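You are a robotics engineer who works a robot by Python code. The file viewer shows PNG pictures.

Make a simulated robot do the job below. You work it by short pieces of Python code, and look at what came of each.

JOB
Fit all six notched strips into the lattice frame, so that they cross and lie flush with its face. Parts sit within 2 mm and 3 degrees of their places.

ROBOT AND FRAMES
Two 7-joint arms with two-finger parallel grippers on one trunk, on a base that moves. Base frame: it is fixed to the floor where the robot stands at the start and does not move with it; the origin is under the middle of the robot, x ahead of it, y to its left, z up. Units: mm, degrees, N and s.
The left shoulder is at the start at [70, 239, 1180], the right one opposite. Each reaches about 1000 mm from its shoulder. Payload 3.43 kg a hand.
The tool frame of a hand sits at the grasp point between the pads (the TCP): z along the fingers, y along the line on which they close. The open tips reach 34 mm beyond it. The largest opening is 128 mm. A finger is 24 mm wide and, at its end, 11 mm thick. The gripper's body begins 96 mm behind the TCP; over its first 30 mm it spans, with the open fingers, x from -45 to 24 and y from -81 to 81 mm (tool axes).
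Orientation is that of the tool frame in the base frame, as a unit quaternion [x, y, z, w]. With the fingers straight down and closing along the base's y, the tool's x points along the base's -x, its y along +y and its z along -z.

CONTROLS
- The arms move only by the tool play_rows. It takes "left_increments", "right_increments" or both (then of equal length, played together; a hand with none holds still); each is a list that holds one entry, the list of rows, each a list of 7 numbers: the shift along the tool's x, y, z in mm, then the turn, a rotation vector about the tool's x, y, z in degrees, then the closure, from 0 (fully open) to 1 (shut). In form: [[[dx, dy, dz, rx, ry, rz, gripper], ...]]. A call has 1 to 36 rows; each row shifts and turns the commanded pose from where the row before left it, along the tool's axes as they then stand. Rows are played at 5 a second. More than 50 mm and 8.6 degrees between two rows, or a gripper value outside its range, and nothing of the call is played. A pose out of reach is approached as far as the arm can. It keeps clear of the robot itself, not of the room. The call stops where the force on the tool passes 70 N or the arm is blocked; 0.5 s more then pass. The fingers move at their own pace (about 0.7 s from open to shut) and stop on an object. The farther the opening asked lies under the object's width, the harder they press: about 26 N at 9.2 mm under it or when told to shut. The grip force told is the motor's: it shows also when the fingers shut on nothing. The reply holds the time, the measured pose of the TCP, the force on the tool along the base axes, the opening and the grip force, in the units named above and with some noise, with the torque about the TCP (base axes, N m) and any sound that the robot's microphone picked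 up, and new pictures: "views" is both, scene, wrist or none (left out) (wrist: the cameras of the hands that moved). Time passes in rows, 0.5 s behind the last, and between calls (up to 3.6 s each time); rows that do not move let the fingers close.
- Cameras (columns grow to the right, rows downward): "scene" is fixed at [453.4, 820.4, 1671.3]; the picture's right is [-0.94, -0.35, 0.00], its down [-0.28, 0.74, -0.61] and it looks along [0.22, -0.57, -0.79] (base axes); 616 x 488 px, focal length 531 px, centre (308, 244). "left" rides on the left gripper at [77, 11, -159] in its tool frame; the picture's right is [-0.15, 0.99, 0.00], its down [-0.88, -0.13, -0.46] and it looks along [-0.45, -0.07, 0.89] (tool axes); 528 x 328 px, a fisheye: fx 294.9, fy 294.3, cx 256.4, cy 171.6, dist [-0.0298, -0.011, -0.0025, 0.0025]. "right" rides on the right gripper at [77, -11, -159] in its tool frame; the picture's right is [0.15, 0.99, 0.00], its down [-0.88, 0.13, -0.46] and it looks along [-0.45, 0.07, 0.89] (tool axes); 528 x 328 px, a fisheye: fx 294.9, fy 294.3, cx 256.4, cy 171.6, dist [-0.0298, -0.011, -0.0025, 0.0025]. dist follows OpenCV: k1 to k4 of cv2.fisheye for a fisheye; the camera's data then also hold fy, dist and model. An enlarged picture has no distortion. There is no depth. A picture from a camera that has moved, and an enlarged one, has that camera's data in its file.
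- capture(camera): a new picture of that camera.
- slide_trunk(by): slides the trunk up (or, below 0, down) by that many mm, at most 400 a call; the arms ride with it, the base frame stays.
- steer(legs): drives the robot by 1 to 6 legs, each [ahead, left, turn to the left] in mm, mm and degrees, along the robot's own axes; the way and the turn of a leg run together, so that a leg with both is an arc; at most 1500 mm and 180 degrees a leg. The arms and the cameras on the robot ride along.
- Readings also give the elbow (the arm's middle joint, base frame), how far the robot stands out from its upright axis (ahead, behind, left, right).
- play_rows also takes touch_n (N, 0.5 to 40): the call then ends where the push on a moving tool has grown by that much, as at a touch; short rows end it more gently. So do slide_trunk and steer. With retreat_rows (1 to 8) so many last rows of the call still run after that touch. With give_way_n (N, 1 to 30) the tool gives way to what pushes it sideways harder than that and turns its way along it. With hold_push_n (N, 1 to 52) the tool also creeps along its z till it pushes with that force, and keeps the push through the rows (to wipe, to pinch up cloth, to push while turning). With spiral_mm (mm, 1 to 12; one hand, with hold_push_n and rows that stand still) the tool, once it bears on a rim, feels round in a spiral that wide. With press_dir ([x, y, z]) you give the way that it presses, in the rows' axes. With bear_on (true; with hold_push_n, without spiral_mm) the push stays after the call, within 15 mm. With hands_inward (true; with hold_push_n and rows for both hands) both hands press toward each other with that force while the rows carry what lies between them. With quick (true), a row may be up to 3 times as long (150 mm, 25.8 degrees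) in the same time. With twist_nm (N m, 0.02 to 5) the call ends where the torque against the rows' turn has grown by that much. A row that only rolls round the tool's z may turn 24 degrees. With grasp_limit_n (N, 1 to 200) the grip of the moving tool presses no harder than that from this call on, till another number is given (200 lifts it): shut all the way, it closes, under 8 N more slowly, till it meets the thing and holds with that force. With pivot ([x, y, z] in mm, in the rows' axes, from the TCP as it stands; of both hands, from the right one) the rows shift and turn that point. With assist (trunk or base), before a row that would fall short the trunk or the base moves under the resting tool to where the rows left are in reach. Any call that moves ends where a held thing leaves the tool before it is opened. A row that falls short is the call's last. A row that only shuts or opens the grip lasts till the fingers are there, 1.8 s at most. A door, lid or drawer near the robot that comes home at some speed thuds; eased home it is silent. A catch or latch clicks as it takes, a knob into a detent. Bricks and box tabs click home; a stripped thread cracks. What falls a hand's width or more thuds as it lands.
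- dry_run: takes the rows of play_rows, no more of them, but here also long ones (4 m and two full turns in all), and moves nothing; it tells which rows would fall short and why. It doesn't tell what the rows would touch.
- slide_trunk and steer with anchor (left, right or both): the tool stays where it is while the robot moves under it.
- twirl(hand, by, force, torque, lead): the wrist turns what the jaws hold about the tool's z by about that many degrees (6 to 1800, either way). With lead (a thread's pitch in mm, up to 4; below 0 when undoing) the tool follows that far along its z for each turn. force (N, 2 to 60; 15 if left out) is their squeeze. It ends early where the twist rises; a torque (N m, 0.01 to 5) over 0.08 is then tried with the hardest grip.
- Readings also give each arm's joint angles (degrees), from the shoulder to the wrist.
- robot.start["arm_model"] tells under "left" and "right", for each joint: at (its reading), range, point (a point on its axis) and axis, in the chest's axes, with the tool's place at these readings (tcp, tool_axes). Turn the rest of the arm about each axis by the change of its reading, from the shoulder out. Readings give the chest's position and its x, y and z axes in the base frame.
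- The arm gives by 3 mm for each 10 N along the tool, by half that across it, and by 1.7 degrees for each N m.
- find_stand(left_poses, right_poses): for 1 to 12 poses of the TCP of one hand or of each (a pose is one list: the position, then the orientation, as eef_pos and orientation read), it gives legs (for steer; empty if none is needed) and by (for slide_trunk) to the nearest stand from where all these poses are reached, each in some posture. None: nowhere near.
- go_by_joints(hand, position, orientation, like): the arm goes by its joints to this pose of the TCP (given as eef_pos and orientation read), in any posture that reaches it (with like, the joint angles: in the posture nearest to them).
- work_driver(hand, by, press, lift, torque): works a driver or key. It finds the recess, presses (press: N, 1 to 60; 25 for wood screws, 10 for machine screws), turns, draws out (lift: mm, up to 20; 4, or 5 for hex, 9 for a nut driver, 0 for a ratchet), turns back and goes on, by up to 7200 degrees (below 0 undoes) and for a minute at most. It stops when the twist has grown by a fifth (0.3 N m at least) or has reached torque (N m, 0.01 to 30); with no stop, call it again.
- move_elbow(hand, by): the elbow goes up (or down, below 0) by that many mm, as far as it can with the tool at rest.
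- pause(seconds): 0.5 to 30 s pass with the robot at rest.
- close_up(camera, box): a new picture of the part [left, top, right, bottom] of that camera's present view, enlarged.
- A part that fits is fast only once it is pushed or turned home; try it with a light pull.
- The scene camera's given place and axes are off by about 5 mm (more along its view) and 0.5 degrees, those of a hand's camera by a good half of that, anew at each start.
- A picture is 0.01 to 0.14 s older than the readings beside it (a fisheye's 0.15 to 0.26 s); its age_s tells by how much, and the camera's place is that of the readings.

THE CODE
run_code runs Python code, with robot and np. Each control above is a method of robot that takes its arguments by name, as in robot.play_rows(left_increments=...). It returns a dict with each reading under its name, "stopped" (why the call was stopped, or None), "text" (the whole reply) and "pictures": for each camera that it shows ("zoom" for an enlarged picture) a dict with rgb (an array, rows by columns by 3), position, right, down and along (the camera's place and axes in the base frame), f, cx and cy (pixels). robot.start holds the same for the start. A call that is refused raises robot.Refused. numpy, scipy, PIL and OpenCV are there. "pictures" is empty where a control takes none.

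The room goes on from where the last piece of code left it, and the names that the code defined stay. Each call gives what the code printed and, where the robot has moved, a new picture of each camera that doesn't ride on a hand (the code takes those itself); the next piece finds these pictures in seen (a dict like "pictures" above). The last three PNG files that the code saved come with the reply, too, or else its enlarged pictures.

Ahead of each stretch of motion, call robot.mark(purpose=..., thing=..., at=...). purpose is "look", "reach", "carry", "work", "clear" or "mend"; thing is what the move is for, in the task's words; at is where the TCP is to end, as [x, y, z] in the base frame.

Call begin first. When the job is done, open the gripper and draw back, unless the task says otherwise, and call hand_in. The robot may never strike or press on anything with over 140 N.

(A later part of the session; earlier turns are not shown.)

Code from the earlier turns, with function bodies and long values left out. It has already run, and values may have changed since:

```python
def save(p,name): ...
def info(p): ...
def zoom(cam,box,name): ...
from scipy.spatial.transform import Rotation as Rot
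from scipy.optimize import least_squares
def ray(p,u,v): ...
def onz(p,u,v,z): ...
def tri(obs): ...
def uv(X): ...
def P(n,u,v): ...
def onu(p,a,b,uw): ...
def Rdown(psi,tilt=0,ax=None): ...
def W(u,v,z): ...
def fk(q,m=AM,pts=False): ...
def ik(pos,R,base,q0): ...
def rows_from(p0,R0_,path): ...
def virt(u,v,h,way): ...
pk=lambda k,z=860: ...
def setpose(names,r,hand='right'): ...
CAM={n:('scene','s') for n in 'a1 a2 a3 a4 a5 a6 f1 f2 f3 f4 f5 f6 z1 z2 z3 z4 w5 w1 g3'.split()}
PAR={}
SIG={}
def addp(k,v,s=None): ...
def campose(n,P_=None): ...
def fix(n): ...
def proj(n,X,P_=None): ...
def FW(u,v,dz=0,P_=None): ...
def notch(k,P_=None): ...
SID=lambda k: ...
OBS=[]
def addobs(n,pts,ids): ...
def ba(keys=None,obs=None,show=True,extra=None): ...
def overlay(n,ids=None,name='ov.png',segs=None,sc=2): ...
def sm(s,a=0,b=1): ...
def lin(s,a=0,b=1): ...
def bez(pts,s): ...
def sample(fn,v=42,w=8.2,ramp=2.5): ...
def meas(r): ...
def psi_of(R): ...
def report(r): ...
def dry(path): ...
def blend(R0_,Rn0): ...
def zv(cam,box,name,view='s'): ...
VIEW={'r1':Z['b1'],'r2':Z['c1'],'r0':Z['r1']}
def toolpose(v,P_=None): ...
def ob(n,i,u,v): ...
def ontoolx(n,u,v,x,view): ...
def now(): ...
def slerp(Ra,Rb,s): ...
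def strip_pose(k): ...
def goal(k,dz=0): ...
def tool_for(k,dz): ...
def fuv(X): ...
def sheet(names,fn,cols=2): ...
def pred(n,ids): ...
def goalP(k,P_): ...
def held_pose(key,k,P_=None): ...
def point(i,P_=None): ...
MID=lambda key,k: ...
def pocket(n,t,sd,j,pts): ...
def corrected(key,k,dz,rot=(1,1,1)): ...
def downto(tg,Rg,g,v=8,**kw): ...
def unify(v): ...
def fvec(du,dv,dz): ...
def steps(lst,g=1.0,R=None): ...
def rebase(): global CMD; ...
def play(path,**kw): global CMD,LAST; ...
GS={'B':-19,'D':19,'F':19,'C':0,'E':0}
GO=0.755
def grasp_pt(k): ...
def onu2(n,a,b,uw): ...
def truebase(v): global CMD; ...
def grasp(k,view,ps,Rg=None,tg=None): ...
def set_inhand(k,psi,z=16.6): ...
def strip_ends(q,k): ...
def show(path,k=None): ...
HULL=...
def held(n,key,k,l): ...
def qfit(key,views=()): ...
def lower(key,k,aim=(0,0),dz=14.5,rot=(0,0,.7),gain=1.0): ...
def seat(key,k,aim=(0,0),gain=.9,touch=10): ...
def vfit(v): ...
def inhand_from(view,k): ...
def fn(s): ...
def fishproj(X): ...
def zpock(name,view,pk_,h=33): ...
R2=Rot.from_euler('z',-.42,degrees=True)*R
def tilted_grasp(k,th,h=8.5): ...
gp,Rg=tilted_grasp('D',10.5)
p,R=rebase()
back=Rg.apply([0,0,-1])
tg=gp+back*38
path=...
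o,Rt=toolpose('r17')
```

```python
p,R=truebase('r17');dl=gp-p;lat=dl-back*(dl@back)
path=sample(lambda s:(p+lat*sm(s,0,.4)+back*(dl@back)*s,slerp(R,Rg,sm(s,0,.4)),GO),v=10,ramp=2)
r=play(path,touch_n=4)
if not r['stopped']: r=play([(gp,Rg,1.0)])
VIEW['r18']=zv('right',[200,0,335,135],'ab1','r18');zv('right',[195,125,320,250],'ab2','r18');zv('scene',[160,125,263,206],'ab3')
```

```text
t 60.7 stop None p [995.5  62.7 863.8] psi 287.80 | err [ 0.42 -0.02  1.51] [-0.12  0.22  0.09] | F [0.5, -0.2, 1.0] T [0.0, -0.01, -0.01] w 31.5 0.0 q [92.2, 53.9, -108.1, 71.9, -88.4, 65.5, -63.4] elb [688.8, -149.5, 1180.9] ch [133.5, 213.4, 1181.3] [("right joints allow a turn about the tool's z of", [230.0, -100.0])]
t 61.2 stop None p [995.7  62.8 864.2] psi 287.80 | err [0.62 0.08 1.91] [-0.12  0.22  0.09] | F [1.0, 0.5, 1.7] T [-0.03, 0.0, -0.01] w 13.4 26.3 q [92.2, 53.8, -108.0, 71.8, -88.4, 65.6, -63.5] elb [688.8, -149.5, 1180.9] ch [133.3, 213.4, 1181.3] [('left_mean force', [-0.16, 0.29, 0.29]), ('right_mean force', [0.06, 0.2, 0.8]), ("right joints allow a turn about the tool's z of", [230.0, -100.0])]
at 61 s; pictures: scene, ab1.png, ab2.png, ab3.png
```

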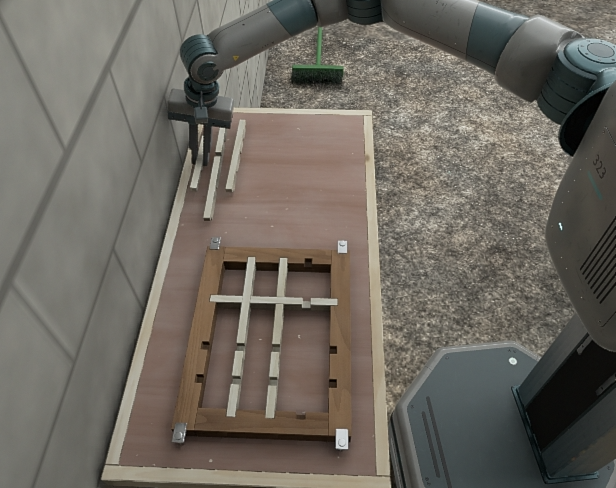

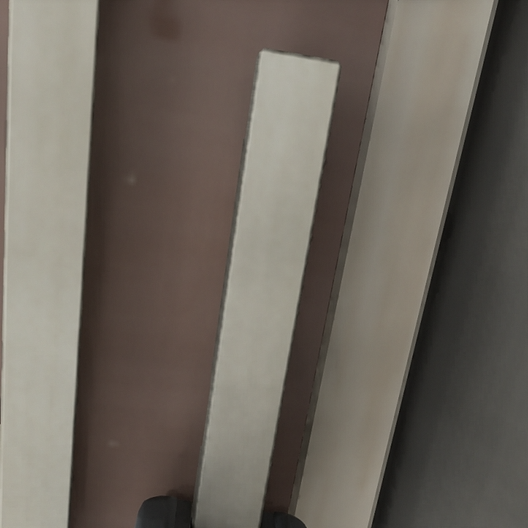

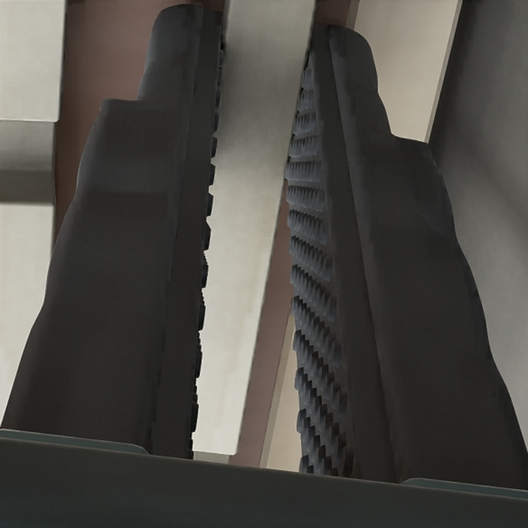

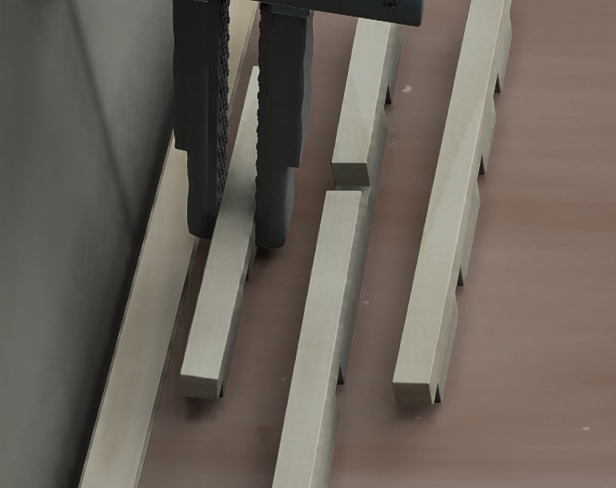

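```python
def fit_inhand(view,k,obs,x0,flip):
    o,Rt=toolpose(view);w,h,Ll,Ls,nw=PAR['sd']
    def f(x):
        R=Rot.from_euler('yz',x[3:],degrees=True)*flip;r=[]
        for n,(j,sg,sd),q in obs:
            s=sg*(Ll if k in 'ACE' else Ls) if j<0 else notch(k)[j]+sg*nw/2
            r+=list(proj(n,o+Rt@(x[:3]+R.apply([s,sd*w/2,0])))[0]-q)
        return np.r_[np.array(r)/1.3,x[3:]/.25,(x[:3]-x0)/3]
    x=least_squares(f,np.r_[x0,0,0]).x;print('in hand',x);return x[:3],Rot.from_euler('yz',x[3:],degrees=True)*flip
FX=Rot.from_euler('x',180,degrees=True)
INH=fit_inhand('r18','D',[('ab1',(-1,1,1),(260,51)),('ab1',(-1,1,-1),(339,65)),('ab2',(0,1,-1),(235,454))],np.array([-19,0,20.]),FX)
p,R=rebase();p=p-[0,0,.7];CMD=(p,R,1.0);tg,Rg=tool_for('D',29.5);ps0=psi_of(R);ps1=psi_of(Rg);b0=blend(R,Rdown(ps0));b1=blend(Rg,Rdown(ps1));print(tg,ps0,ps1)
path=sample(lambda s:(bez([p,p+back*70,p+back*90,p+back*90,tg+[0,0,55],tg+[0,0,40],tg],s),b0(sm(s,.25,.7))*b1(1-s)*Rdown(ps0+(ps1-ps0)*sm(s,.25,.9)),1.0),ramp=3)
show(path,'D')
if dry(path):
    robot.mark(purpose='carry',thing='second short notched strip',at=[float(v) for v in tool_for('D',0)[0]])
    r=play(path,views='wrist');save(r['pictures']['right'],'R.png')
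```

```text
in hand [-20.02   0.01  20.3   -0.02  -0.17]
[669.01 516.89 898.61] 287.76759073949614 197.48632856217037
[[ 192 -436   24  288  239  201 -572  -20  199 -341  -20]
 [ 188 -436   47  288  235  196 -571    3  195 -341    3]
 [ 177 -421   77  288  224  186 -556   34  185 -325   34]
 [ 164 -384   90  284  214  163 -519   45  177 -289   47]
 [ 152 -344   94  276  207  131 -477   47  176 -251   53]
 [ 140 -305   97  268  198  100 -433   48  175 -215   56]
 [ 127 -266   98  260  189   69 -386   49  174 -181   57]
 [ 116 -226   98  253  177   41 -337   49  173 -148   57]
 [ 104 -186   98  245  175   14 -286   50  170 -116   56]
 [  92 -146   97  237  175  -11 -233   51  166  -85   55]
 [  80 -107   96  230  172  -34 -179   51  161  -56   53]
 [  68  -67   95  223  167  -54 -125   50  154  -27   50]
 [  56  -27   92  215  159  -72  -69   48  147    2   48]
 [  45   12   88  208  150  -88  -13   44  138   30   44]
 [  33   51   83  202  138 -102   41   38  128   59   38]
 [  24   83   72  198  128 -112   83   28  119   83   28]
 [  20   95   57  197  125 -115   95   12  115   95   12]
 [  20   95   50  197  125 -115   95    5  115   95    5]]
18 every row is in reach
t 65.9 stop None p [669.5 517.7 898.4] psi 197.36 | err [ 0.49  0.81 -0.21] [ 0.22  0.06 -0.12] | F [-0.1, -1.1, -0.1] T [-0.01, 0.0, -0.02] w 13.1 26.0 q [97.0, 7.8, -107.3, 84.8, -81.4, 74.2, 83.1] elb [692.6, 186.9, 1224.2] ch [133.2, 215.8, 1179.7] [("right joints allow a turn about the tool's z of", [90.0, -250.0])]
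at 66 s; pictures: scene, R.png
```

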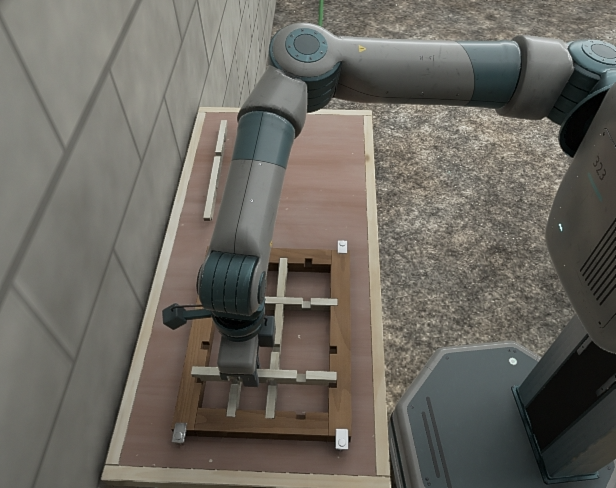

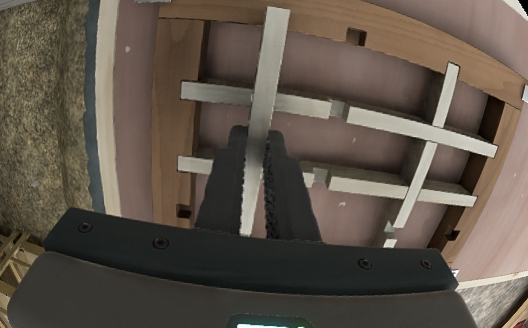

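```python
def lookD(pre,key,view,dz):
    addp(key,[0,0,dz,0,0,0],[9,9,9,.4,.4,1])
    zv('scene',[170,335,273,416],pre+'1');zv('scene',[255,335,358,416],pre+'2');VIEW[view]=zv('right',[200,0,335,135],pre+'3',view)
    for n,k in [('4',('pv',1,1)),('5',('pu',1,0)),('6',('pu',-1,0))]: zpock(pre+n,view,k)
    for n in '123': pred(pre+n,MID(key,'D'))
    sheet([pre+'1'],'s0.png',1);sheet([pre+'2'],'s1.png',1);sheet([pre+n for n in '4563'],'s2.png')
lookD('ac','mD','r19',29)
```

```text
ac4 ('pv', 1, 1) [(277, 365), (311, 253), (157, 345), (187, 232)]
ac5 ('pu', 1, 0) [(326, 307), (231, 295), (330, 209), (233, 198)]
ac6 ('pu', -1, 0) [(183, 259), (230, 265), (216, 211), (264, 217)]
ac1 [((-1, 1, -1), (141, 192)), ((-1, 1, 1), (132, 239))]
ac2 [((-1, -1, -1), (489, 223)), ((-1, -1, 1), (489, 270)), ((0, -1, -1), (312, 216)), ((0, -1, 1), (309, 264)), ((0, 1, -1), (254, 214)), ((0, 1, 1), (251, 262))]
ac3 [((-1, 1, -1), (345, 76)), ((-1, 1, 1), (266, 62))]
at 66 s; pictures: s0.png, s1.png, s2.png
```

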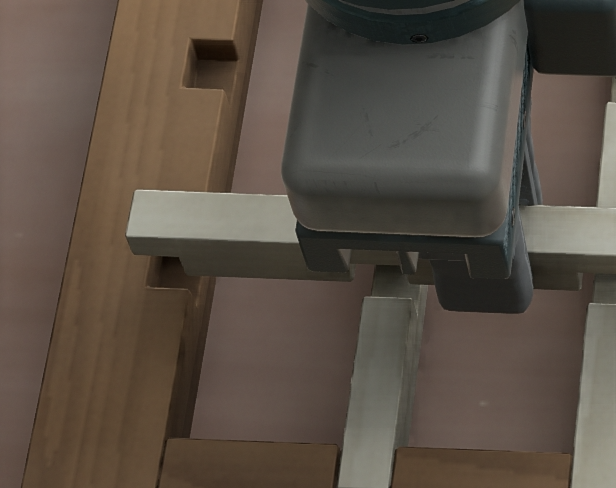

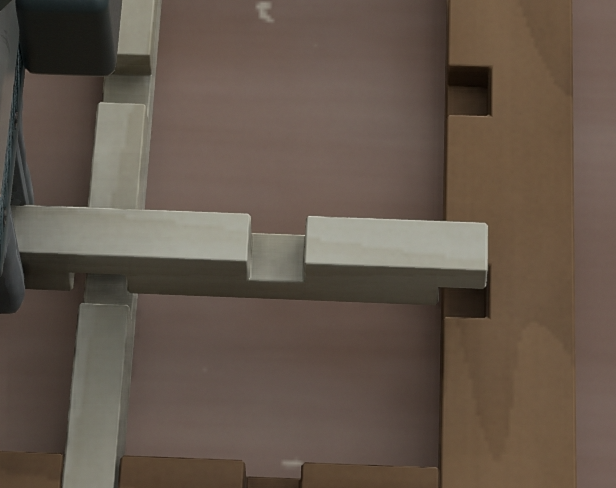

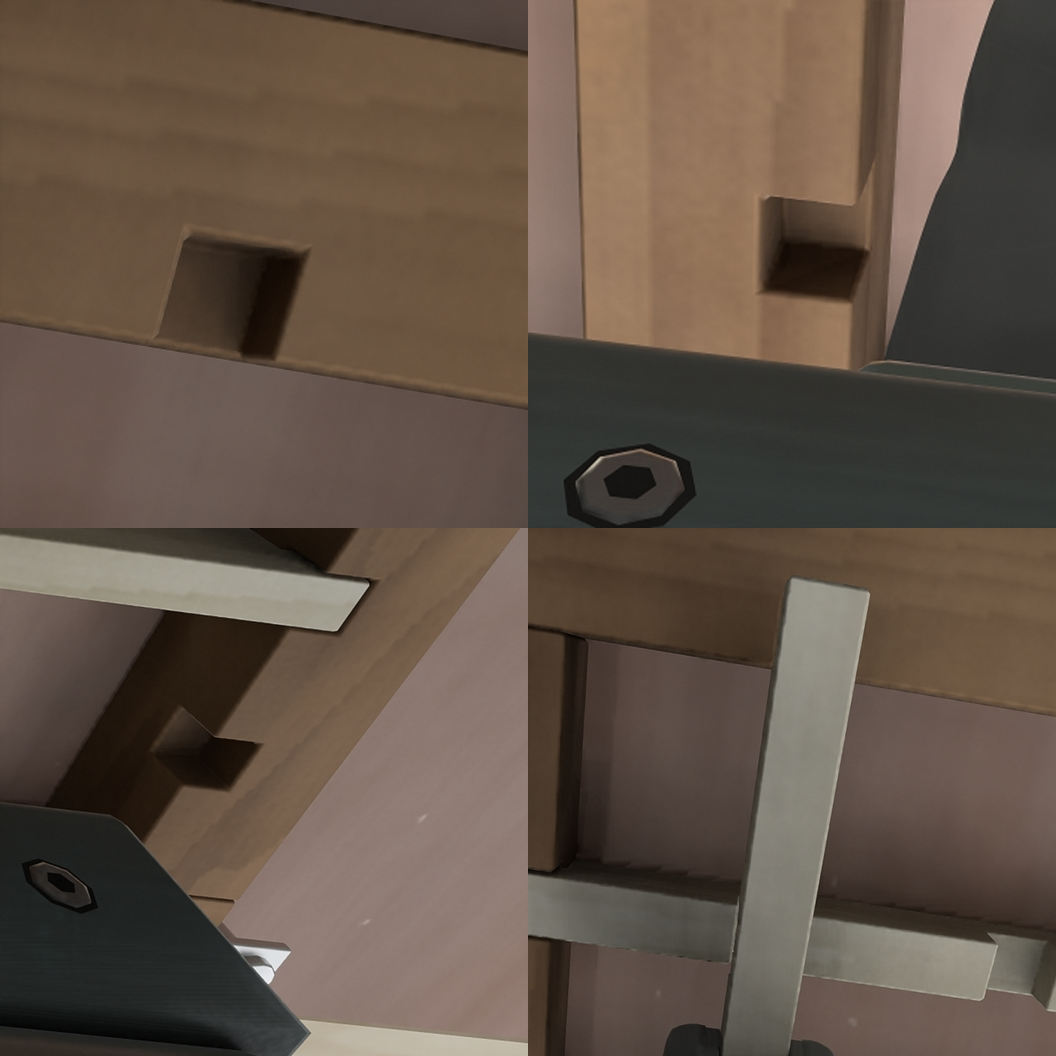

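```python
held('ac1','mD','D',[((-1,1,-1),(135,190)),((-1,1,1),(126,237))])
held('ac2','mD','D',[((-1,-1,-1),(486,223)),((-1,-1,1),(486,271)),((0,-1,-1),(308,216)),((0,-1,1),(305,264)),((0,1,-1),(250,214)),((0,1,1),(247,262))])
HD=[((-1,1,1),(261,50)),((-1,1,-1),(340,64))];held('ac3','mD','D',HD)
pocket('ac4','pv',1,1,[(275,359),(311,247),(154,338),(185,225)]);pocket('ac5','pu',1,0,[(324,302),(229,293),(328,206),(233,196)]);pocket('ac6','pu',-1,0,[(181,257),(229,263),(215,209),(263,215)])
qfit('mD',['r19']);print(psi_of(Rot.from_matrix(toolpose('r19')[1])))
held('y1','fC','C',[((-1,-1,-1),(299,429)),((-1,-1,1),(248,428)),((2,-1,-1),(323,239)),((2,-1,1),(274,237)),((2,1,-1),(330,185)),((2,1,1),(282,183))]);held('aa0','fC','C',[((-1,1,1),(289,134)),((-1,1,-1),(330,135))]);qfit('fC')
addp('fA2',[0]*6,[1,1,.2,.1,.3,.3]);addobs('y1',[(482,434),(533,436),(498,243),(547,245),(503,190),(551,192)],MID('fA2','A'));addobs('aa0',[(480,138),(521,139),(459,370),(502,372)],MID('fA2','A'));qfit('fA2')
d=PAR['mD']
if abs(d[0])<3 and abs(d[1])<3 and abs(d[5])<.6:
    truebase('r19');r=lower('mD','D',(-.1,.5),dz=14.5,rot=(0,0,1));lookD('ad','mD2','r20',14.5)
```

```text
mD [ 0.87  1.22 32.12 -0.   -0.03 -0.16] +- [0.1  0.39 0.93 0.39 0.36 0.17]
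v_r19 [ 0.21  0.32  0.21 -0.05  0.01  0.03] +- [0.24 0.38 0.14 0.08 0.05 0.03]
ac1 0.3/0.4; ac2 0.4/0.7; ac3 1.0/1.2; ac4 1.6/2.1; ac5 1.5/3.3; ac6 0.9/1.1; 197.3401274954874
fC [-0.07  0.41 -0.01 -0.06  0.01 -0.03] +- [0.13 0.16 0.2  0.11 0.3  0.06]
aa0 0.3/0.3; y1 0.4/0.8; fA2 [ 0.08 -0.08  0.   -0.02 -0.   -0.1 ] +- [0.12 0.15 0.2  0.08 0.3  0.05]
aa0 0.7/0.9; y1 1.1/1.6; t 67.4 stop None p [668.5 515.7 881.3] psi 197.36 | err [-0.37 -1.54 -0.21] [ 0.04 -0.19 -0.14] | F [0.0, 0.0, -0.6] T [-0.01, -0.02, 0.0] w 13.1 25.8 q [95.7, 7.8, -108.1, 84.7, -82.7, 73.1, 83.4] elb [692.5, 184.1, 1211.6] ch [133.2, 215.8, 1179.7] [("right joints allow a turn about the tool's z of", [90.0, -250.0])]
ad4 ('pv', 1, 1) [(278, 371), (316, 251), (151, 349), (184, 228)]
ad5 ('pu', 1, 0) [(330, 307), (229, 295), (334, 205), (229, 193)]
ad6 ('pu', -1, 0) [(179, 254), (225, 259), (212, 208), (260, 213)]
ad1 [((-1, 1, -1), (150, 215)), ((-1, 1, 1), (142, 262))]
ad2 [((-1, -1, -1), (488, 245)), ((-1, -1, 1), (487, 293)), ((0, -1, -1), (312, 239)), ((0, -1, 1), (310, 286)), ((0, 1, -1), (255, 237)), ((0, 1, 1), (252, 284))]
ad3 [((-1, 1, -1), (342, 65)), ((-1, 1, 1), (262, 51))]
at 67 s; pictures: scene, s0.png, s1.png, s2.png
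```

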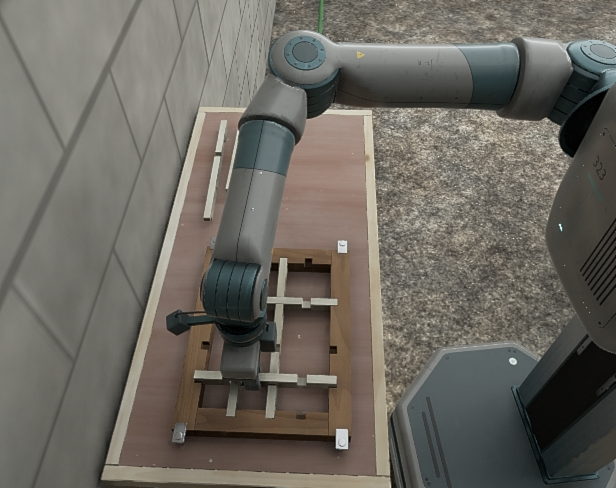

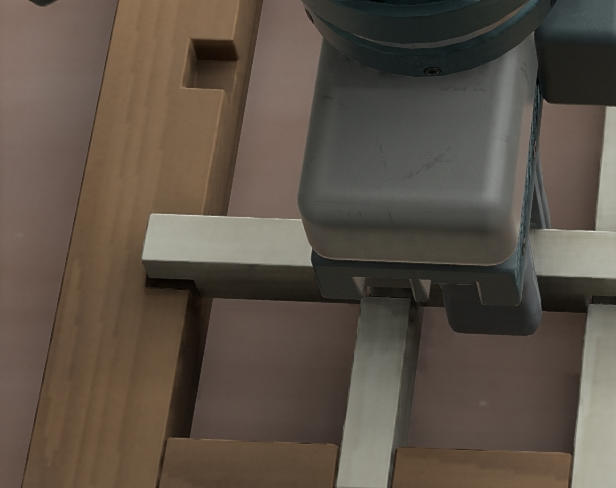

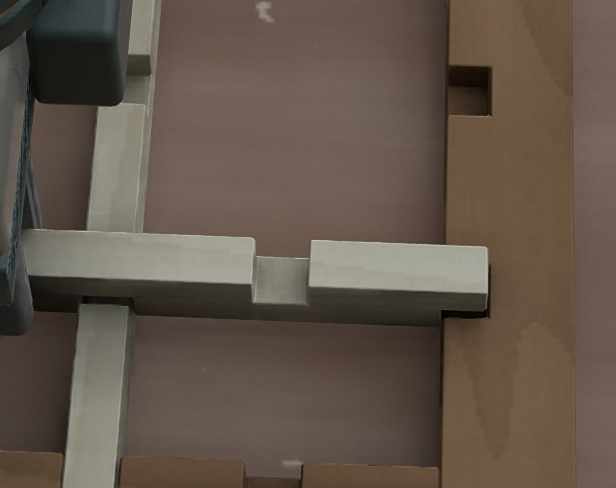

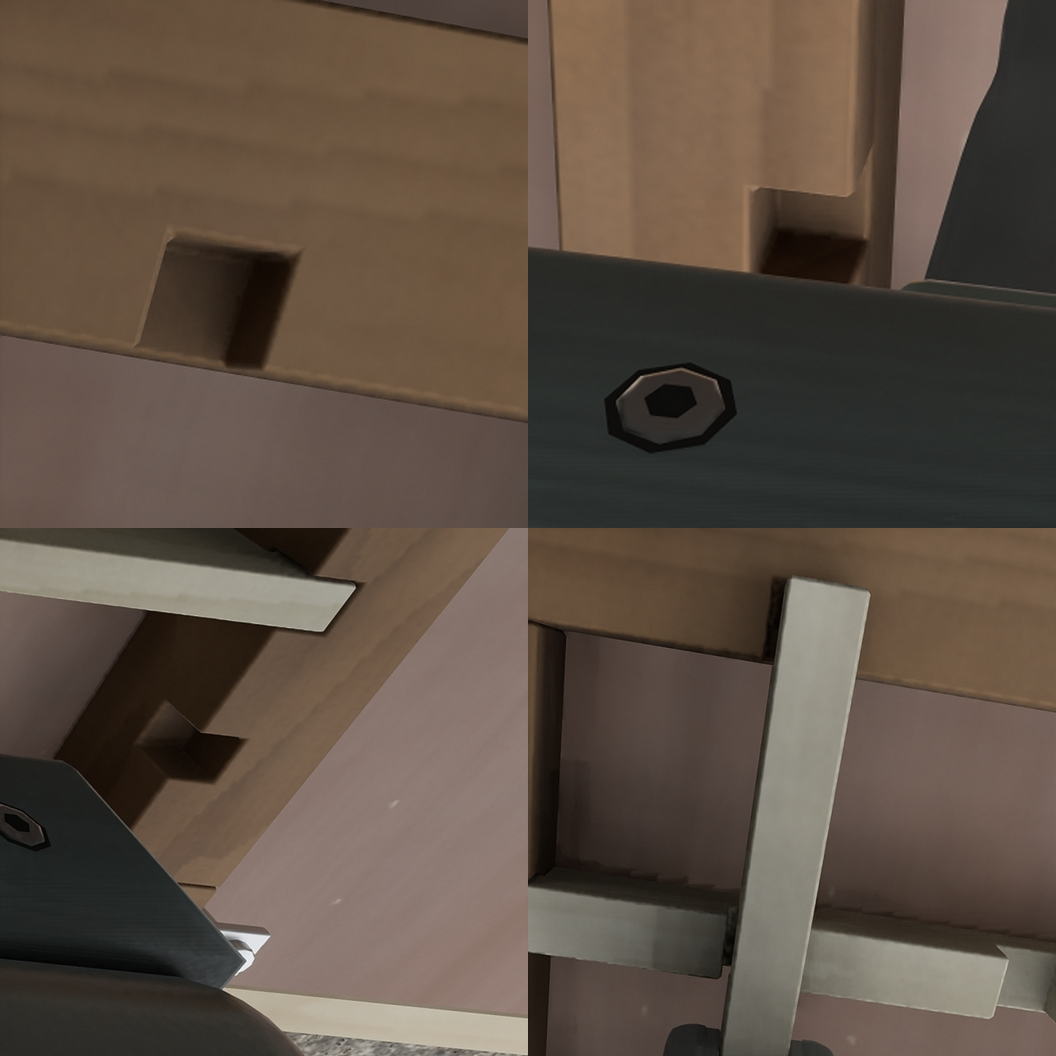

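```python
zv('right',[195,125,320,250],'ad7','r20')
held('ad1','mD2','D',[((-1,1,-1),(151,213)),((-1,1,1),(142,260))])
held('ad2','mD2','D',[((-1,-1,-1),(487,246)),((-1,-1,1),(486,294)),((0,-1,-1),(311,240)),((0,-1,1),(309,287)),((0,1,-1),(254,237)),((0,1,1),(251,285))])
held('ad3','mD2','D',HD);held('ad7','mD2','D',[((0,1,-1),(235,454))])
pocket('ad4','pv',1,1,[(263,370),(302,249),(135,348),(169,226)]);pocket('ad5','pu',1,0,[None,None,(325,196),(220,184)]);pocket('ad6','pu',-1,0,[(165,250),(212,256),(198,205),(246,210)])
qfit('mD2',['r20']);o,Rt=toolpose('r20');print(psi_of(Rot.from_matrix(Rt)),fuv(o),fuv(o+Rt@INH[0]),PAR['vs'])
```

```text
mD2 [ 0.26 -0.65 13.33 -0.08 -0.08 -0.18] +- [0.1  0.16 0.35 0.4  0.22 0.09]
v_r20 [ 0.89  0.75 -1.03 -0.02  0.16 -0.09] +- [0.26 0.39 0.16 0.09 0.05 0.03]
ad1 0.3/0.3; ad2 0.5/0.8; ad3 0.4/0.5; ad4 1.7/2.4; ad5 2.2/2.6; ad6 1.3/2.0; ad7 2.2/2.2; 197.45181016885022 [20.18 93.95 33.71] [ 0.17 94.06 13.41] [-59.87  34.88  94.88]
at 67 s; pictures: ad7.png
```

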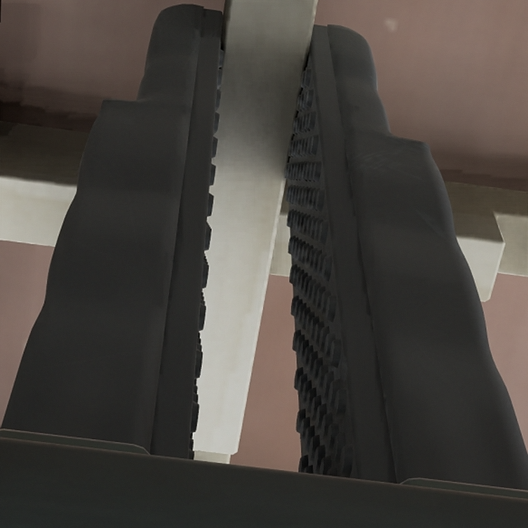

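```python
p,R=truebase('r20');R2=Rot.from_euler('z',.15,degrees=True)*R
r=play(steps([(-.4,.8,-z) for z in (.3,1.3,2.6,4.3,6.5,9,11.5,13.5,15,16.5)],R=R2),touch_n=6)
addp('fD',[0,0,0,0,0,0],[1,1,.2,.3,.3,.3])
zv('scene',[170,335,273,416],'ae1');zv('scene',[255,335,358,416],'ae2')
for n in('ae1','ae2'): pred(n,MID('fD','D'))
```

```text
t 70.1 stop stopped in row 10 (right hand): the force on the tool changed by as much as was asked; the commanded pose now lies on the row's line, as far along as the tool got p [669.2 517.5 868.3] psi 197.72 | err [0.38 0.76 2.28] [-0.15 -0.04  0.12] | F [-0.1, -0.4, 0.2] T [0.03, -0.08, 0.04] w 13.1 25.8 q [95.2, 7.3, -109.5, 84.2, -82.9, 71.6, 83.1] elb [691.6, 190.6, 1209.3] ch [134.6, 215.1, 1180.3] [("right joints allow a turn about the tool's z of", [90.0, -250.0]), ('stopped in row 10 (right hand)', "the force on the tool changed by as much as was asked; the commanded pose now lies on the row's line, as far along as the tool got")]
ae1 [((-1, 1, -1), (160, 237)), ((-1, 1, 1), (151, 284))]
ae2 [((-1, -1, -1), (486, 267)), ((-1, -1, 1), (485, 314)), ((0, -1, -1), (312, 261)), ((0, -1, 1), (310, 308)), ((0, 1, -1), (256, 259)), ((0, 1, 1), (253, 306))]
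at 70 s; pictures: scene, ae1.png, ae2.png
```

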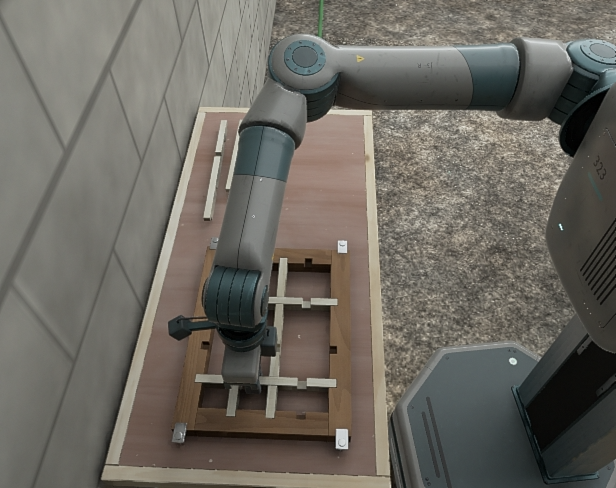

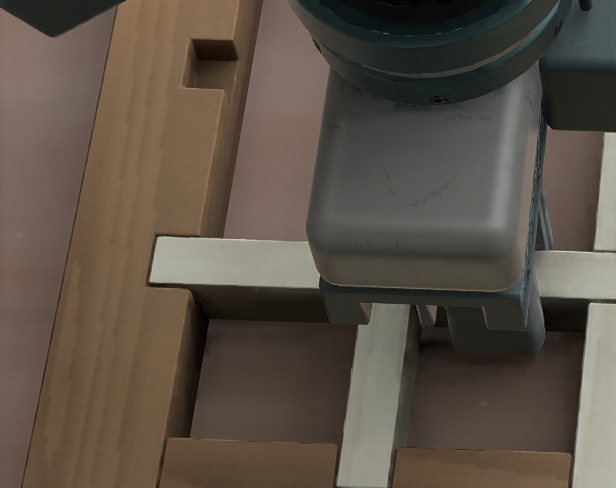

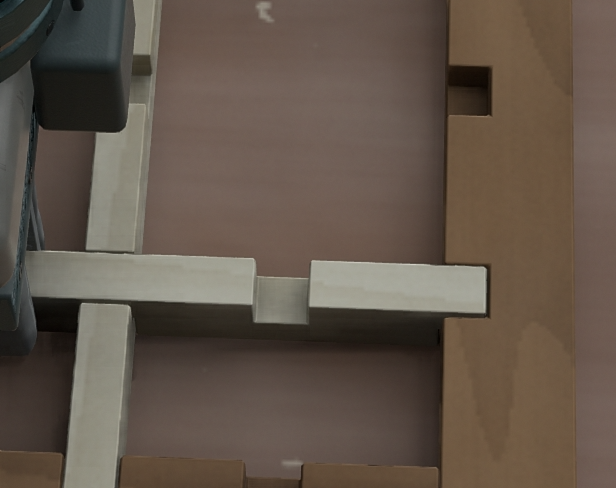

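```python
p,R=rebase();gp=grasp_pt('E');tg=gp+[0,0,38];ps0=psi_of(R);ps1=PAR['sE'][2];b0=blend(R,Rdown(ps0))
path=[(p,R,GO)]+sample(lambda s:(bez([p,p+[0,0,60],p+[0,0,90],p+[0,0,90],tg+[0,0,60],tg+[0,0,40],tg],s),b0(s)*Rdown(ps0+(ps1-ps0)*sm(s,.18,.85)),GO),ramp=3.5)
show(path)
if dry(path):
    robot.mark(purpose='reach',thing='third long notched strip',at=[float(v) for v in gp])
    r=play(path,views='wrist')
    zv('scene',[175,330,355,440],'af0');VIEW['r21']=zv('right',[190,0,340,150],'af1','r21');zv('right',[300,0,400,100],'af2','r21');pred('af1',SID('E')+SID('F'));pred('af2',SID('F'))
```

```text
[[  20   96   19  198  125]
 [  20   96   28  198  125]
 [  20   95   47  198  125]
 [  22   85   76  197  128]
 [  30   57   90  189  138]
 [  38   29   96  182  147]
 [  46   -2   99  174  154]
 [  55  -35  101  166  160]
 [  65  -71  102  158  165]
 [  75 -110  102  150  168]
 [  86 -148  102  143  171]
 [  96 -187  101  136  172]
 [ 107 -226   99  129  177]
 [ 118 -265   97  123  187]
 [ 128 -304   93  117  196]
 [ 139 -342   88  113  206]
 [ 149 -380   81  109  215]
 [ 156 -405   69  109  221]
 [ 158 -413   54  109  223]
 [ 158 -413   48  109  223]]
20 every row is in reach
t 75.7 stop None p [954.3  75.  897.4] psi 109.12 | err [-0.12  0.21  0.22] [ 0.03 -0.16  0.12] | F [0.8, -0.3, 0.5] T [0.0, 0.01, 0.0] w 31.4 0.1 q [100.7, 50.9, -117.2, 72.6, -77.7, 73.9, 115.0] elb [696.1, -131.9, 1217.8] ch [134.2, 213.4, 1179.4] [("right joints allow a turn about the tool's z of", [60.0, -280.0])]
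af1 [((1, -1, -1), (241, 315)), ((1, -1, 1), (295, 324)), ((1, 1, -1), (231, 378)), ((1, 1, 1), (284, 386))]
af2 []
at 76 s; pictures: scene, af0.png, af1.png, af2.png
```

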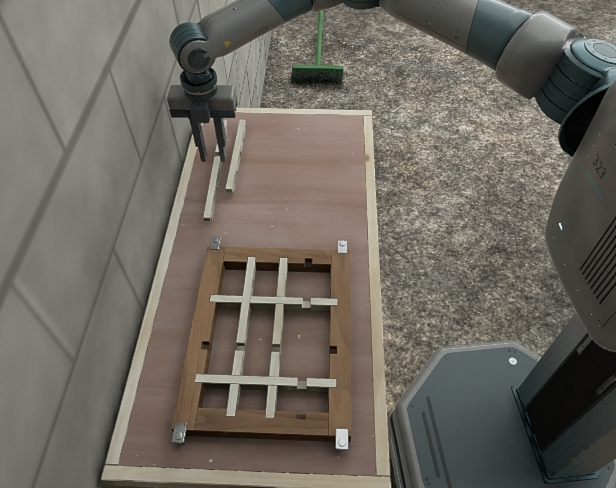

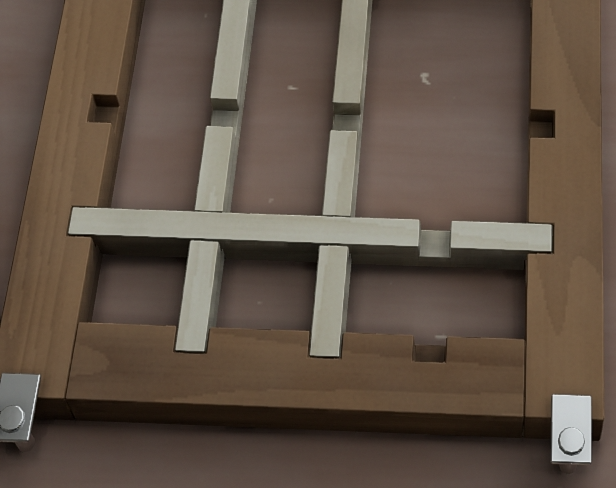

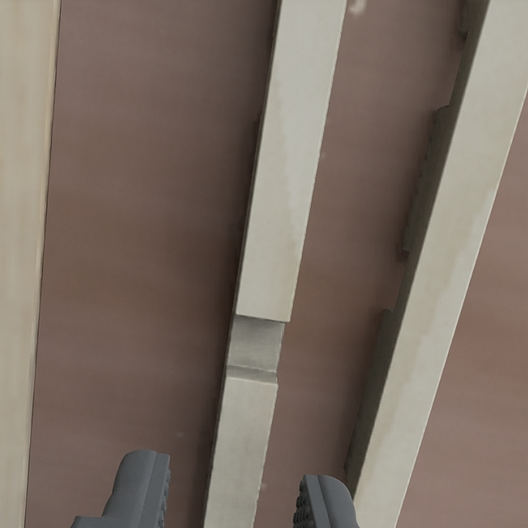

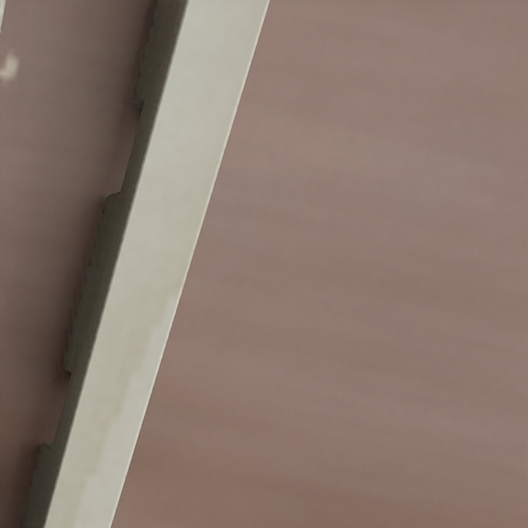

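```python
o,sR=strip_pose('F');print('F notches',[sR.inv().apply(onz(fix('af2'),*q,PAR['zt'][0])-o) for q in [(133,103),(104,197),(64,370),(40,445)]],notch('F'))
for i,q in [((1,-1,-1),(236,314)),((1,-1,1),(290,322)),((1,1,-1),(226,377)),((1,1,1),(278,385))]: ob('af1',('s','E')+i,*q)
vfit('r21')
r=grasp('E','r21',PAR['sE'][2])
VIEW['r22']=zv('right',[200,0,335,135],'ag1','r22');pred('ag1',SID('E'));zv('scene',[170,150,273,231],'ag2')
```

```text
F notches [array([-67.56,  -7.89, -23.64]), array([-51.42,  -8.74, -23.64]), array([-18.97,  -7.7 , -23.64]), array([ -3.16,  -8.64, -23.64])] [-59.95 -11.88  49.83]
v_r21 [ 0.92  0.18  0.06 -0.02  0.09  0.02] +- [0.46 0.43 0.67 0.1  0.12 0.12]
af1 0.5/0.7; [955.86  75.6  896.61]
t 77.8 stop None p [955.3  73.6 859.5] psi 109.12 | err [ 0.88 -1.19  0.32] [-0.07 -0.09  0.12] | F [0.7, 0.4, -0.1] T [0.02, -0.02, 0.02] w 13.3 26.1 q [97.1, 50.6, -117.3, 71.9, -78.5, 70.7, 115.0] elb [695.4, -128.7, 1202.7] ch [134.3, 213.4, 1179.4] [('left_mean force', [-0.26, 0.23, -0.41]), ('right_mean force', [-0.21, 0.43, -0.35]), ("right joints allow a turn about the tool's z of", [60.0, -280.0])]
ag1 [((1, -1, -1), (227, 383)), ((1, -1, 1), (297, 394)), ((1, 1, -1), (215, 462)), ((1, 1, 1), (283, 472))]
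at 78 s; pictures: scene, ag1.png, ag2.png
```

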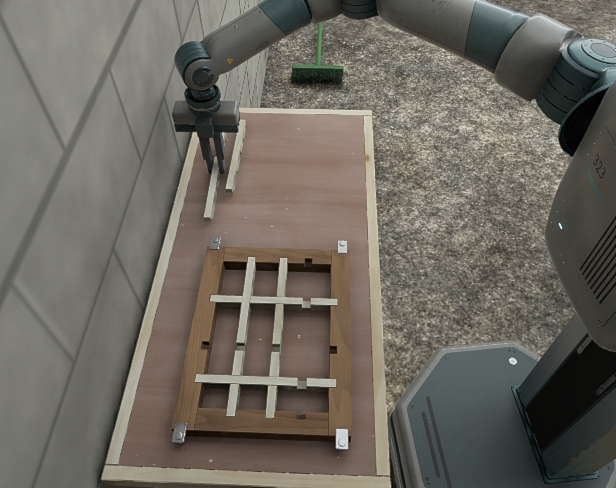

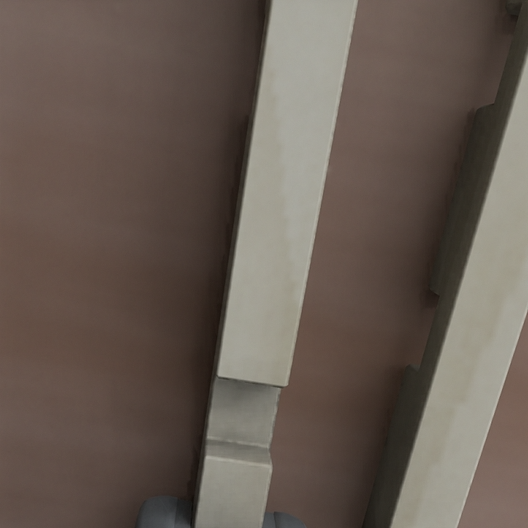

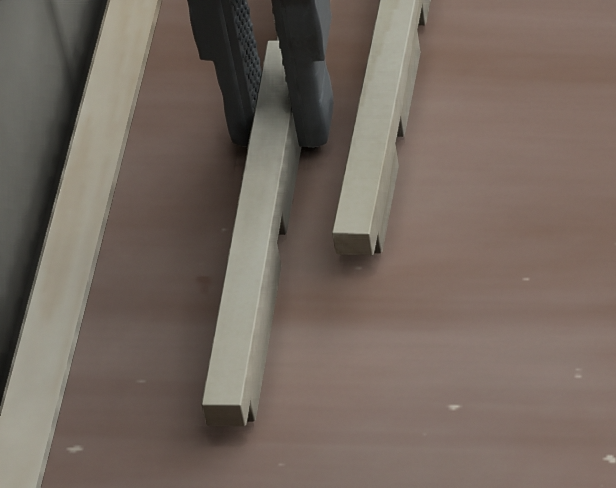

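```python
HE=[((1,-1,-1),(218,376)),((1,-1,1),(288,387)),((1,1,-1),(205,456)),((1,1,1),(273,466))]
for i,q in HE: ob('ag1',('s','E')+i,*q)
vfit('r22');INH=inhand_from('r22','E');INH=(np.array([INH[0][0],0.05,INH[0][2]]),INH[1])
p,R=truebase('r22');p=p-fvec(.6,0,0);CMD=(p,R,1.0);tg,Rg=tool_for('E',29);ps0=psi_of(R);ps1=psi_of(Rg);b0=blend(R,Rdown(ps0));b1=blend(Rg,Rdown(ps1));print(tg,ps0,ps1)
path=sample(lambda s:(bez([p,p+[0,0,70],p+[0,0,90],p+fvec(-190,60,85),tg+[0,0,50],tg+[0,0,35],tg],s),b0(s)*b1(1-s)*Rdown(ps0+(ps1-ps0)*sm(s,.2,.93)),1.0),v=36,ramp=3)
show(path,'E')
if dry(path) and max(strip_ends(q,'E')[:,0].max() for q in path)<228:
    robot.mark(purpose='carry',thing='third long notched strip',at=[float(v) for v in tool_for('E',0)[0]])
    r=play(path,views='wrist');save(r['pictures']['right'],'R.png')
```

```text
v_r22 [ 1.5   0.92  0.2  -0.08  0.11  0.02] +- [0.43 0.42 0.67 0.12 0.13 0.12]
ag1 0.5/0.8; [954.89  74.79 859.94]
in hand [-0.12  0.46 17.06] [-179.96   -0.09 -179.94]
[621.5  402.41 894.86] 109.06884989638709 287.71921049997053
[[ 158 -413   19  109  223  161 -568  -22  154 -258  -22]
 [ 156 -413   39  109  222  160 -568   -2  153 -257   -2]
 [ 143 -405   65  109  209  147 -560   24  139 -249   24]
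 [ 119 -385   79  113  186  134 -539   38  104 -230   38]
 [ 101 -366   85  121  170  137 -517   44   65 -215   43]
 [  87 -349   87  129  156  143 -494   47   30 -205   46]
 [  74 -333   89  137  151  150 -468   48   -2 -197   48]
 [  62 -316   91  145  149  156 -440   50  -32 -192   49]
 [  51 -300   91  153  146  161 -409   51  -59 -190   50]
 [  40 -283   92  161  142  165 -376   51  -84 -189   51]
 [  31 -266   92  169  137  167 -341   51 -105 -190   51]
 [  21 -248   92  177  130  166 -305   52 -124 -192   51]
 [  13 -231   92  184  122  164 -267   51 -139 -196   51]
 [   4 -214   92  192  112  159 -228   51 -150 -199   51]
 [  -3 -196   92  200  102  152 -189   51 -159 -203   50]
 [ -11 -178   91  208   94  142 -150   50 -164 -207   50]
 [ -18 -161   90  216   85  130 -111   49 -165 -210   49]
 [ -24 -143   89  224   74  115  -74   48 -163 -212   48]
 [ -30 -125   88  232   62   98  -38   47 -159 -213   47]
 [ -36 -107   87  240   49   80   -3   46 -151 -212   46]
 [ -41  -90   85  248   34   59   29   44 -141 -209   44]
 [ -46  -72   83  256   23   37   59   42 -128 -204   42]
 [ -50  -55   81  264   20   14   87   40 -113 -197   40]
 [ -54  -38   78  272   16  -10  111   37  -97 -188   37]
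 [ -57  -22   73  279   11  -34  132   32  -79 -176   32]
 [ -59   -8   66  286    7  -54  148   25  -63 -163   25]
 [ -60    0   52  288    5  -60  155   11  -60 -156   11]
 [ -60    0   46  288    5  -60  155    5  -60 -155    5]]
28 every row is in reach
t 84.7 stop None p [621.4 401.5 894.1] psi 287.41 | err [-0.1  -0.91 -0.76] [-0.15  0.03 -0.31] | F [0.8, 0.0, -0.7] T [0.02, -0.04, -0.01] w 13.3 26.2 q [98.2, 21.0, -108.6, 110.7, -88.3, 72.8, 6.6] elb [722.5, 92.9, 1231.2] ch [132.9, 216.2, 1183.8] [("right joints allow a turn about the tool's z of", [180.0, -170.0])]
at 85 s; pictures: scene, R.png
```

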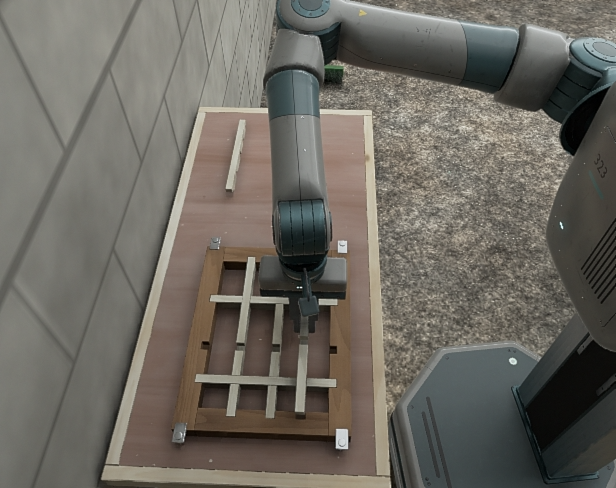

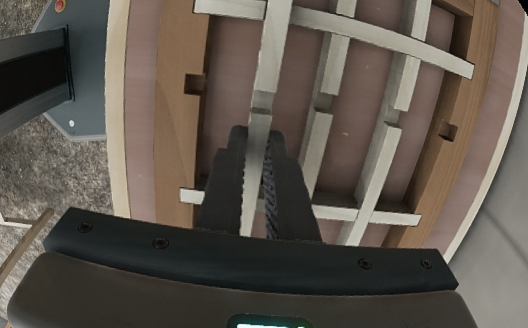

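```python
def lookE(pre,key,view,dz):
    addp(key,[0,0,dz,0,0,0],[9,9,9,.25,.4,1])
    zv('scene',[250,340,353,421],pre+'1');VIEW[view]=zv('right',[200,0,335,135],pre+'3',view)
    for n,k in [('4',('pv',-1,1)),('5',('pv',1,1)),('6',('pv',-1,0))]: zpock(pre+n,view,k)
    for n in '13': pred(pre+n,MID(key,'E'))
    sheet([pre+'1'],'s0.png',1);sheet([pre+'3'],'s1.png',1);sheet([pre+n for n in '456'],'s2.png')
lookE('ah','mE','r23',28.5)
```

```text
ah4 ('pv', -1, 1) [(339, 371), (217, 353), (348, 213), (221, 195)]
ah5 ('pv', 1, 1) [(167, 319), (233, 328), (212, 233), (280, 243)]
ah6 ('pv', -1, 0) [(323, 315), (222, 303), (328, 208), (225, 196)]
ah1 [((-1, -1, -1), (326, 434)), ((-1, -1, 1), (274, 432)), ((1, -1, -1), (345, 33)), ((1, -1, 1), (296, 31))]
ah3 [((1, -1, -1), (220, 374)), ((1, -1, 1), (290, 384)), ((1, 1, -1), (208, 454)), ((1, 1, 1), (276, 464))]
at 85 s; pictures: s0.png, s1.png, s2.png
```

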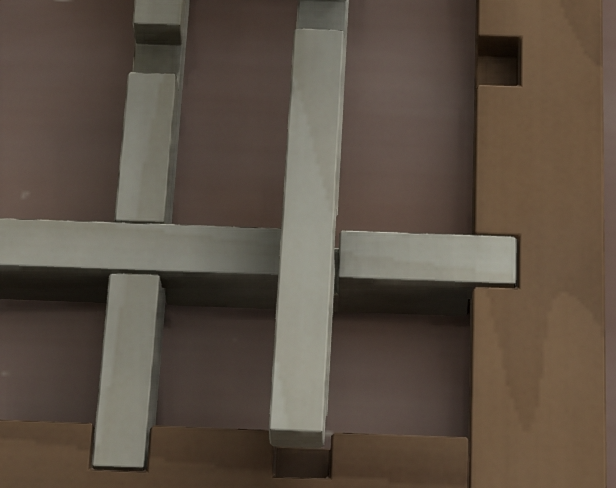

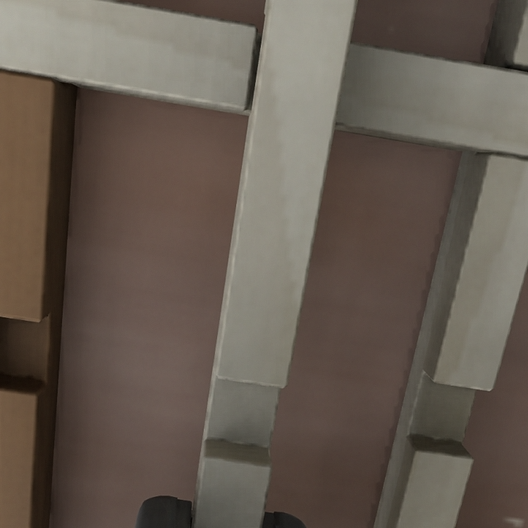

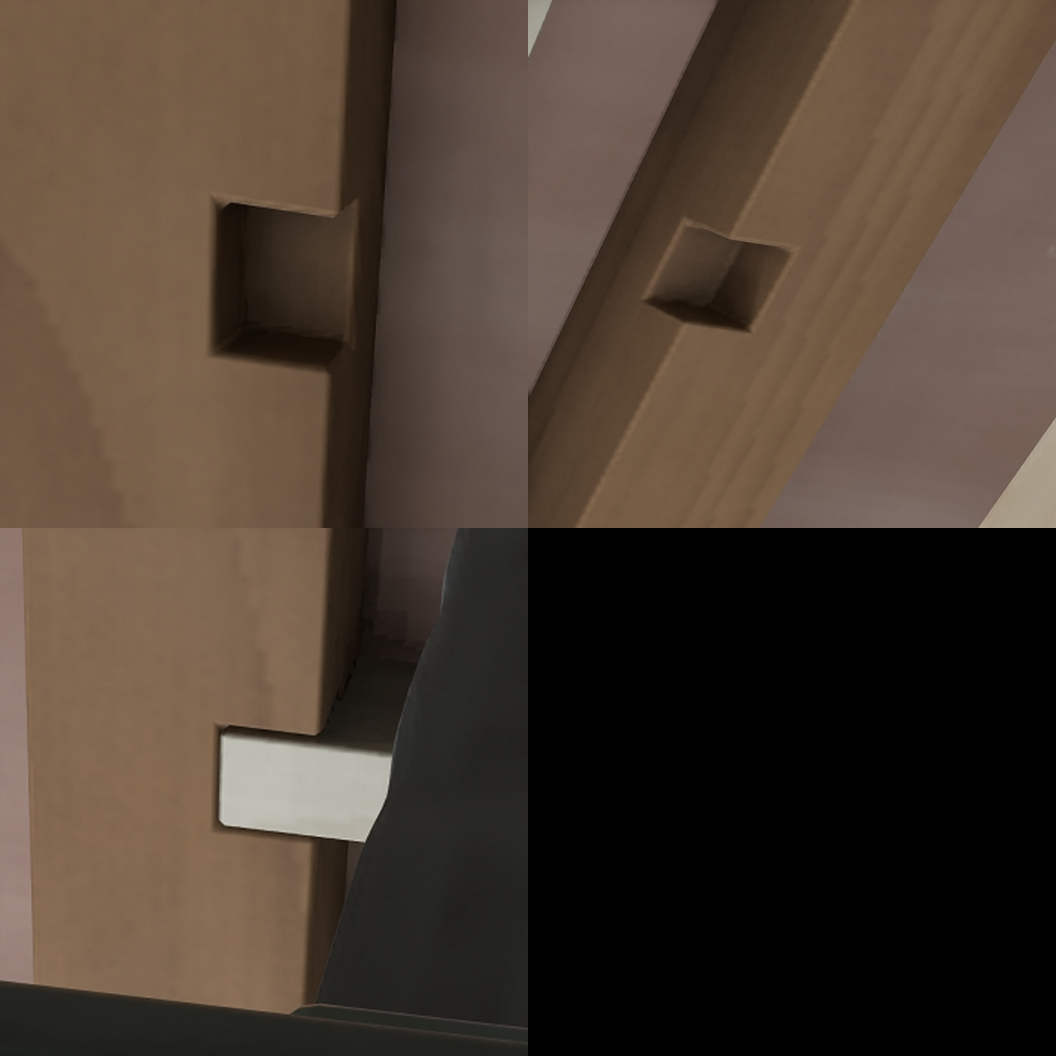

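```python
HE=[((1,-1,-1),(217,377)),((1,-1,1),(287,387)),((1,1,-1),(204,457)),((1,1,1),(271,466))]
held('ah3','mE','E',HE);held('ah1','mE','E',[((-1,-1,-1),(323,431)),((-1,-1,1),(270,429)),((1,-1,-1),(343,30)),((1,-1,1),(294,28))])
pocket('ah4','pv',-1,1,[(331,372),(209,355),(339,211),(211,192)]);pocket('ah5','pv',1,1,[(158,323),(224,333),(203,238),(272,247)]);pocket('ah6','pv',-1,0,[(314,314),(213,303),(320,205),(215,193)])
def qfit2(key,view,k):
    obs=[o for o in OBS if (o[1][0]=='m' and o[1][1]==key) or CAM[o[0]][1]==view]
    def ex(P_):
        o,Rt=toolpose(view,P_);so,sR=held_pose(key,k,P_);e=Rt.T@(so-o)-INH[0];a=np.degrees((Rot.from_matrix(Rt.T)*sR*INH[1].inv()).as_rotvec())
        return np.r_[e/[1,.25,.7],a/[.5,.25,.15]]
    ba(keys=[key,'v_'+view],obs=obs,extra=ex);o,Rt=toolpose(view);print('psi',psi_of(Rot.from_matrix(Rt)),fuv(o))
qfit2('mE','r23','E')
d=PAR['mE']
if abs(d[0])<3 and abs(d[1])<3 and abs(d[5])<.6:
    truebase('r23');r=lower('mE','E',(0,0),dz=14.8,rot=(0,0,.7));lookE('ai','mE2','r24',14.5)
```

```text
mE [ 0.11 -0.5  28.72  0.11  0.08 -0.31] +- [0.15 0.25 0.69 0.16 0.31 0.09]
v_r23 [ 0.83  0.21 -0.37  0.05  0.08 -0.18] +- [0.32 0.35 0.17 0.09 0.07 0.03]
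ah1 1.0/1.4; ah3 1.0/1.7; ah4 2.4/3.0; ah5 1.0/1.1; ah6 1.7/2.3; psi 287.3981297679958 [-59.94  -0.33  44.84]
t 86.0 stop None p [621.5 402.2 880.5] psi 287.98 | err [ 0.06 -0.21  0.77] [-0.08 -0.11  0.37] | F [-1.5, -0.5, 0.1] T [0.02, -0.01, -0.01] w 13.3 25.8 q [96.9, 20.6, -109.3, 110.2, -89.6, 72.2, 6.3] elb [719.3, 92.7, 1223.9] ch [132.9, 216.3, 1183.8] [("right joints allow a turn about the tool's z of", [160.0, -170.0])]
ai4 ('pv', -1, 1) [(341, 375), (212, 355), (350, 209), (216, 188)]
ai5 ('pv', 1, 1) [(162, 319), (229, 329), (210, 233), (279, 244)]
ai6 ('pv', -1, 0) [(330, 318), (224, 305), (336, 208), (227, 194)]
ai1 [((-1, -1, -1), (327, 454)), ((-1, -1, 1), (275, 452)), ((1, -1, -1), (345, 56)), ((1, -1, 1), (297, 55)), ((1, 1, -1), (347, 6)), ((1, 1, 1), (300, 5))]
ai3 [((1, -1, -1), (214, 373)), ((1, -1, 1), (284, 384)), ((1, 1, -1), (202, 453)), ((1, 1, 1), (269, 463))]
at 86 s; pictures: scene, s0.png, s1.png, s2.png
```

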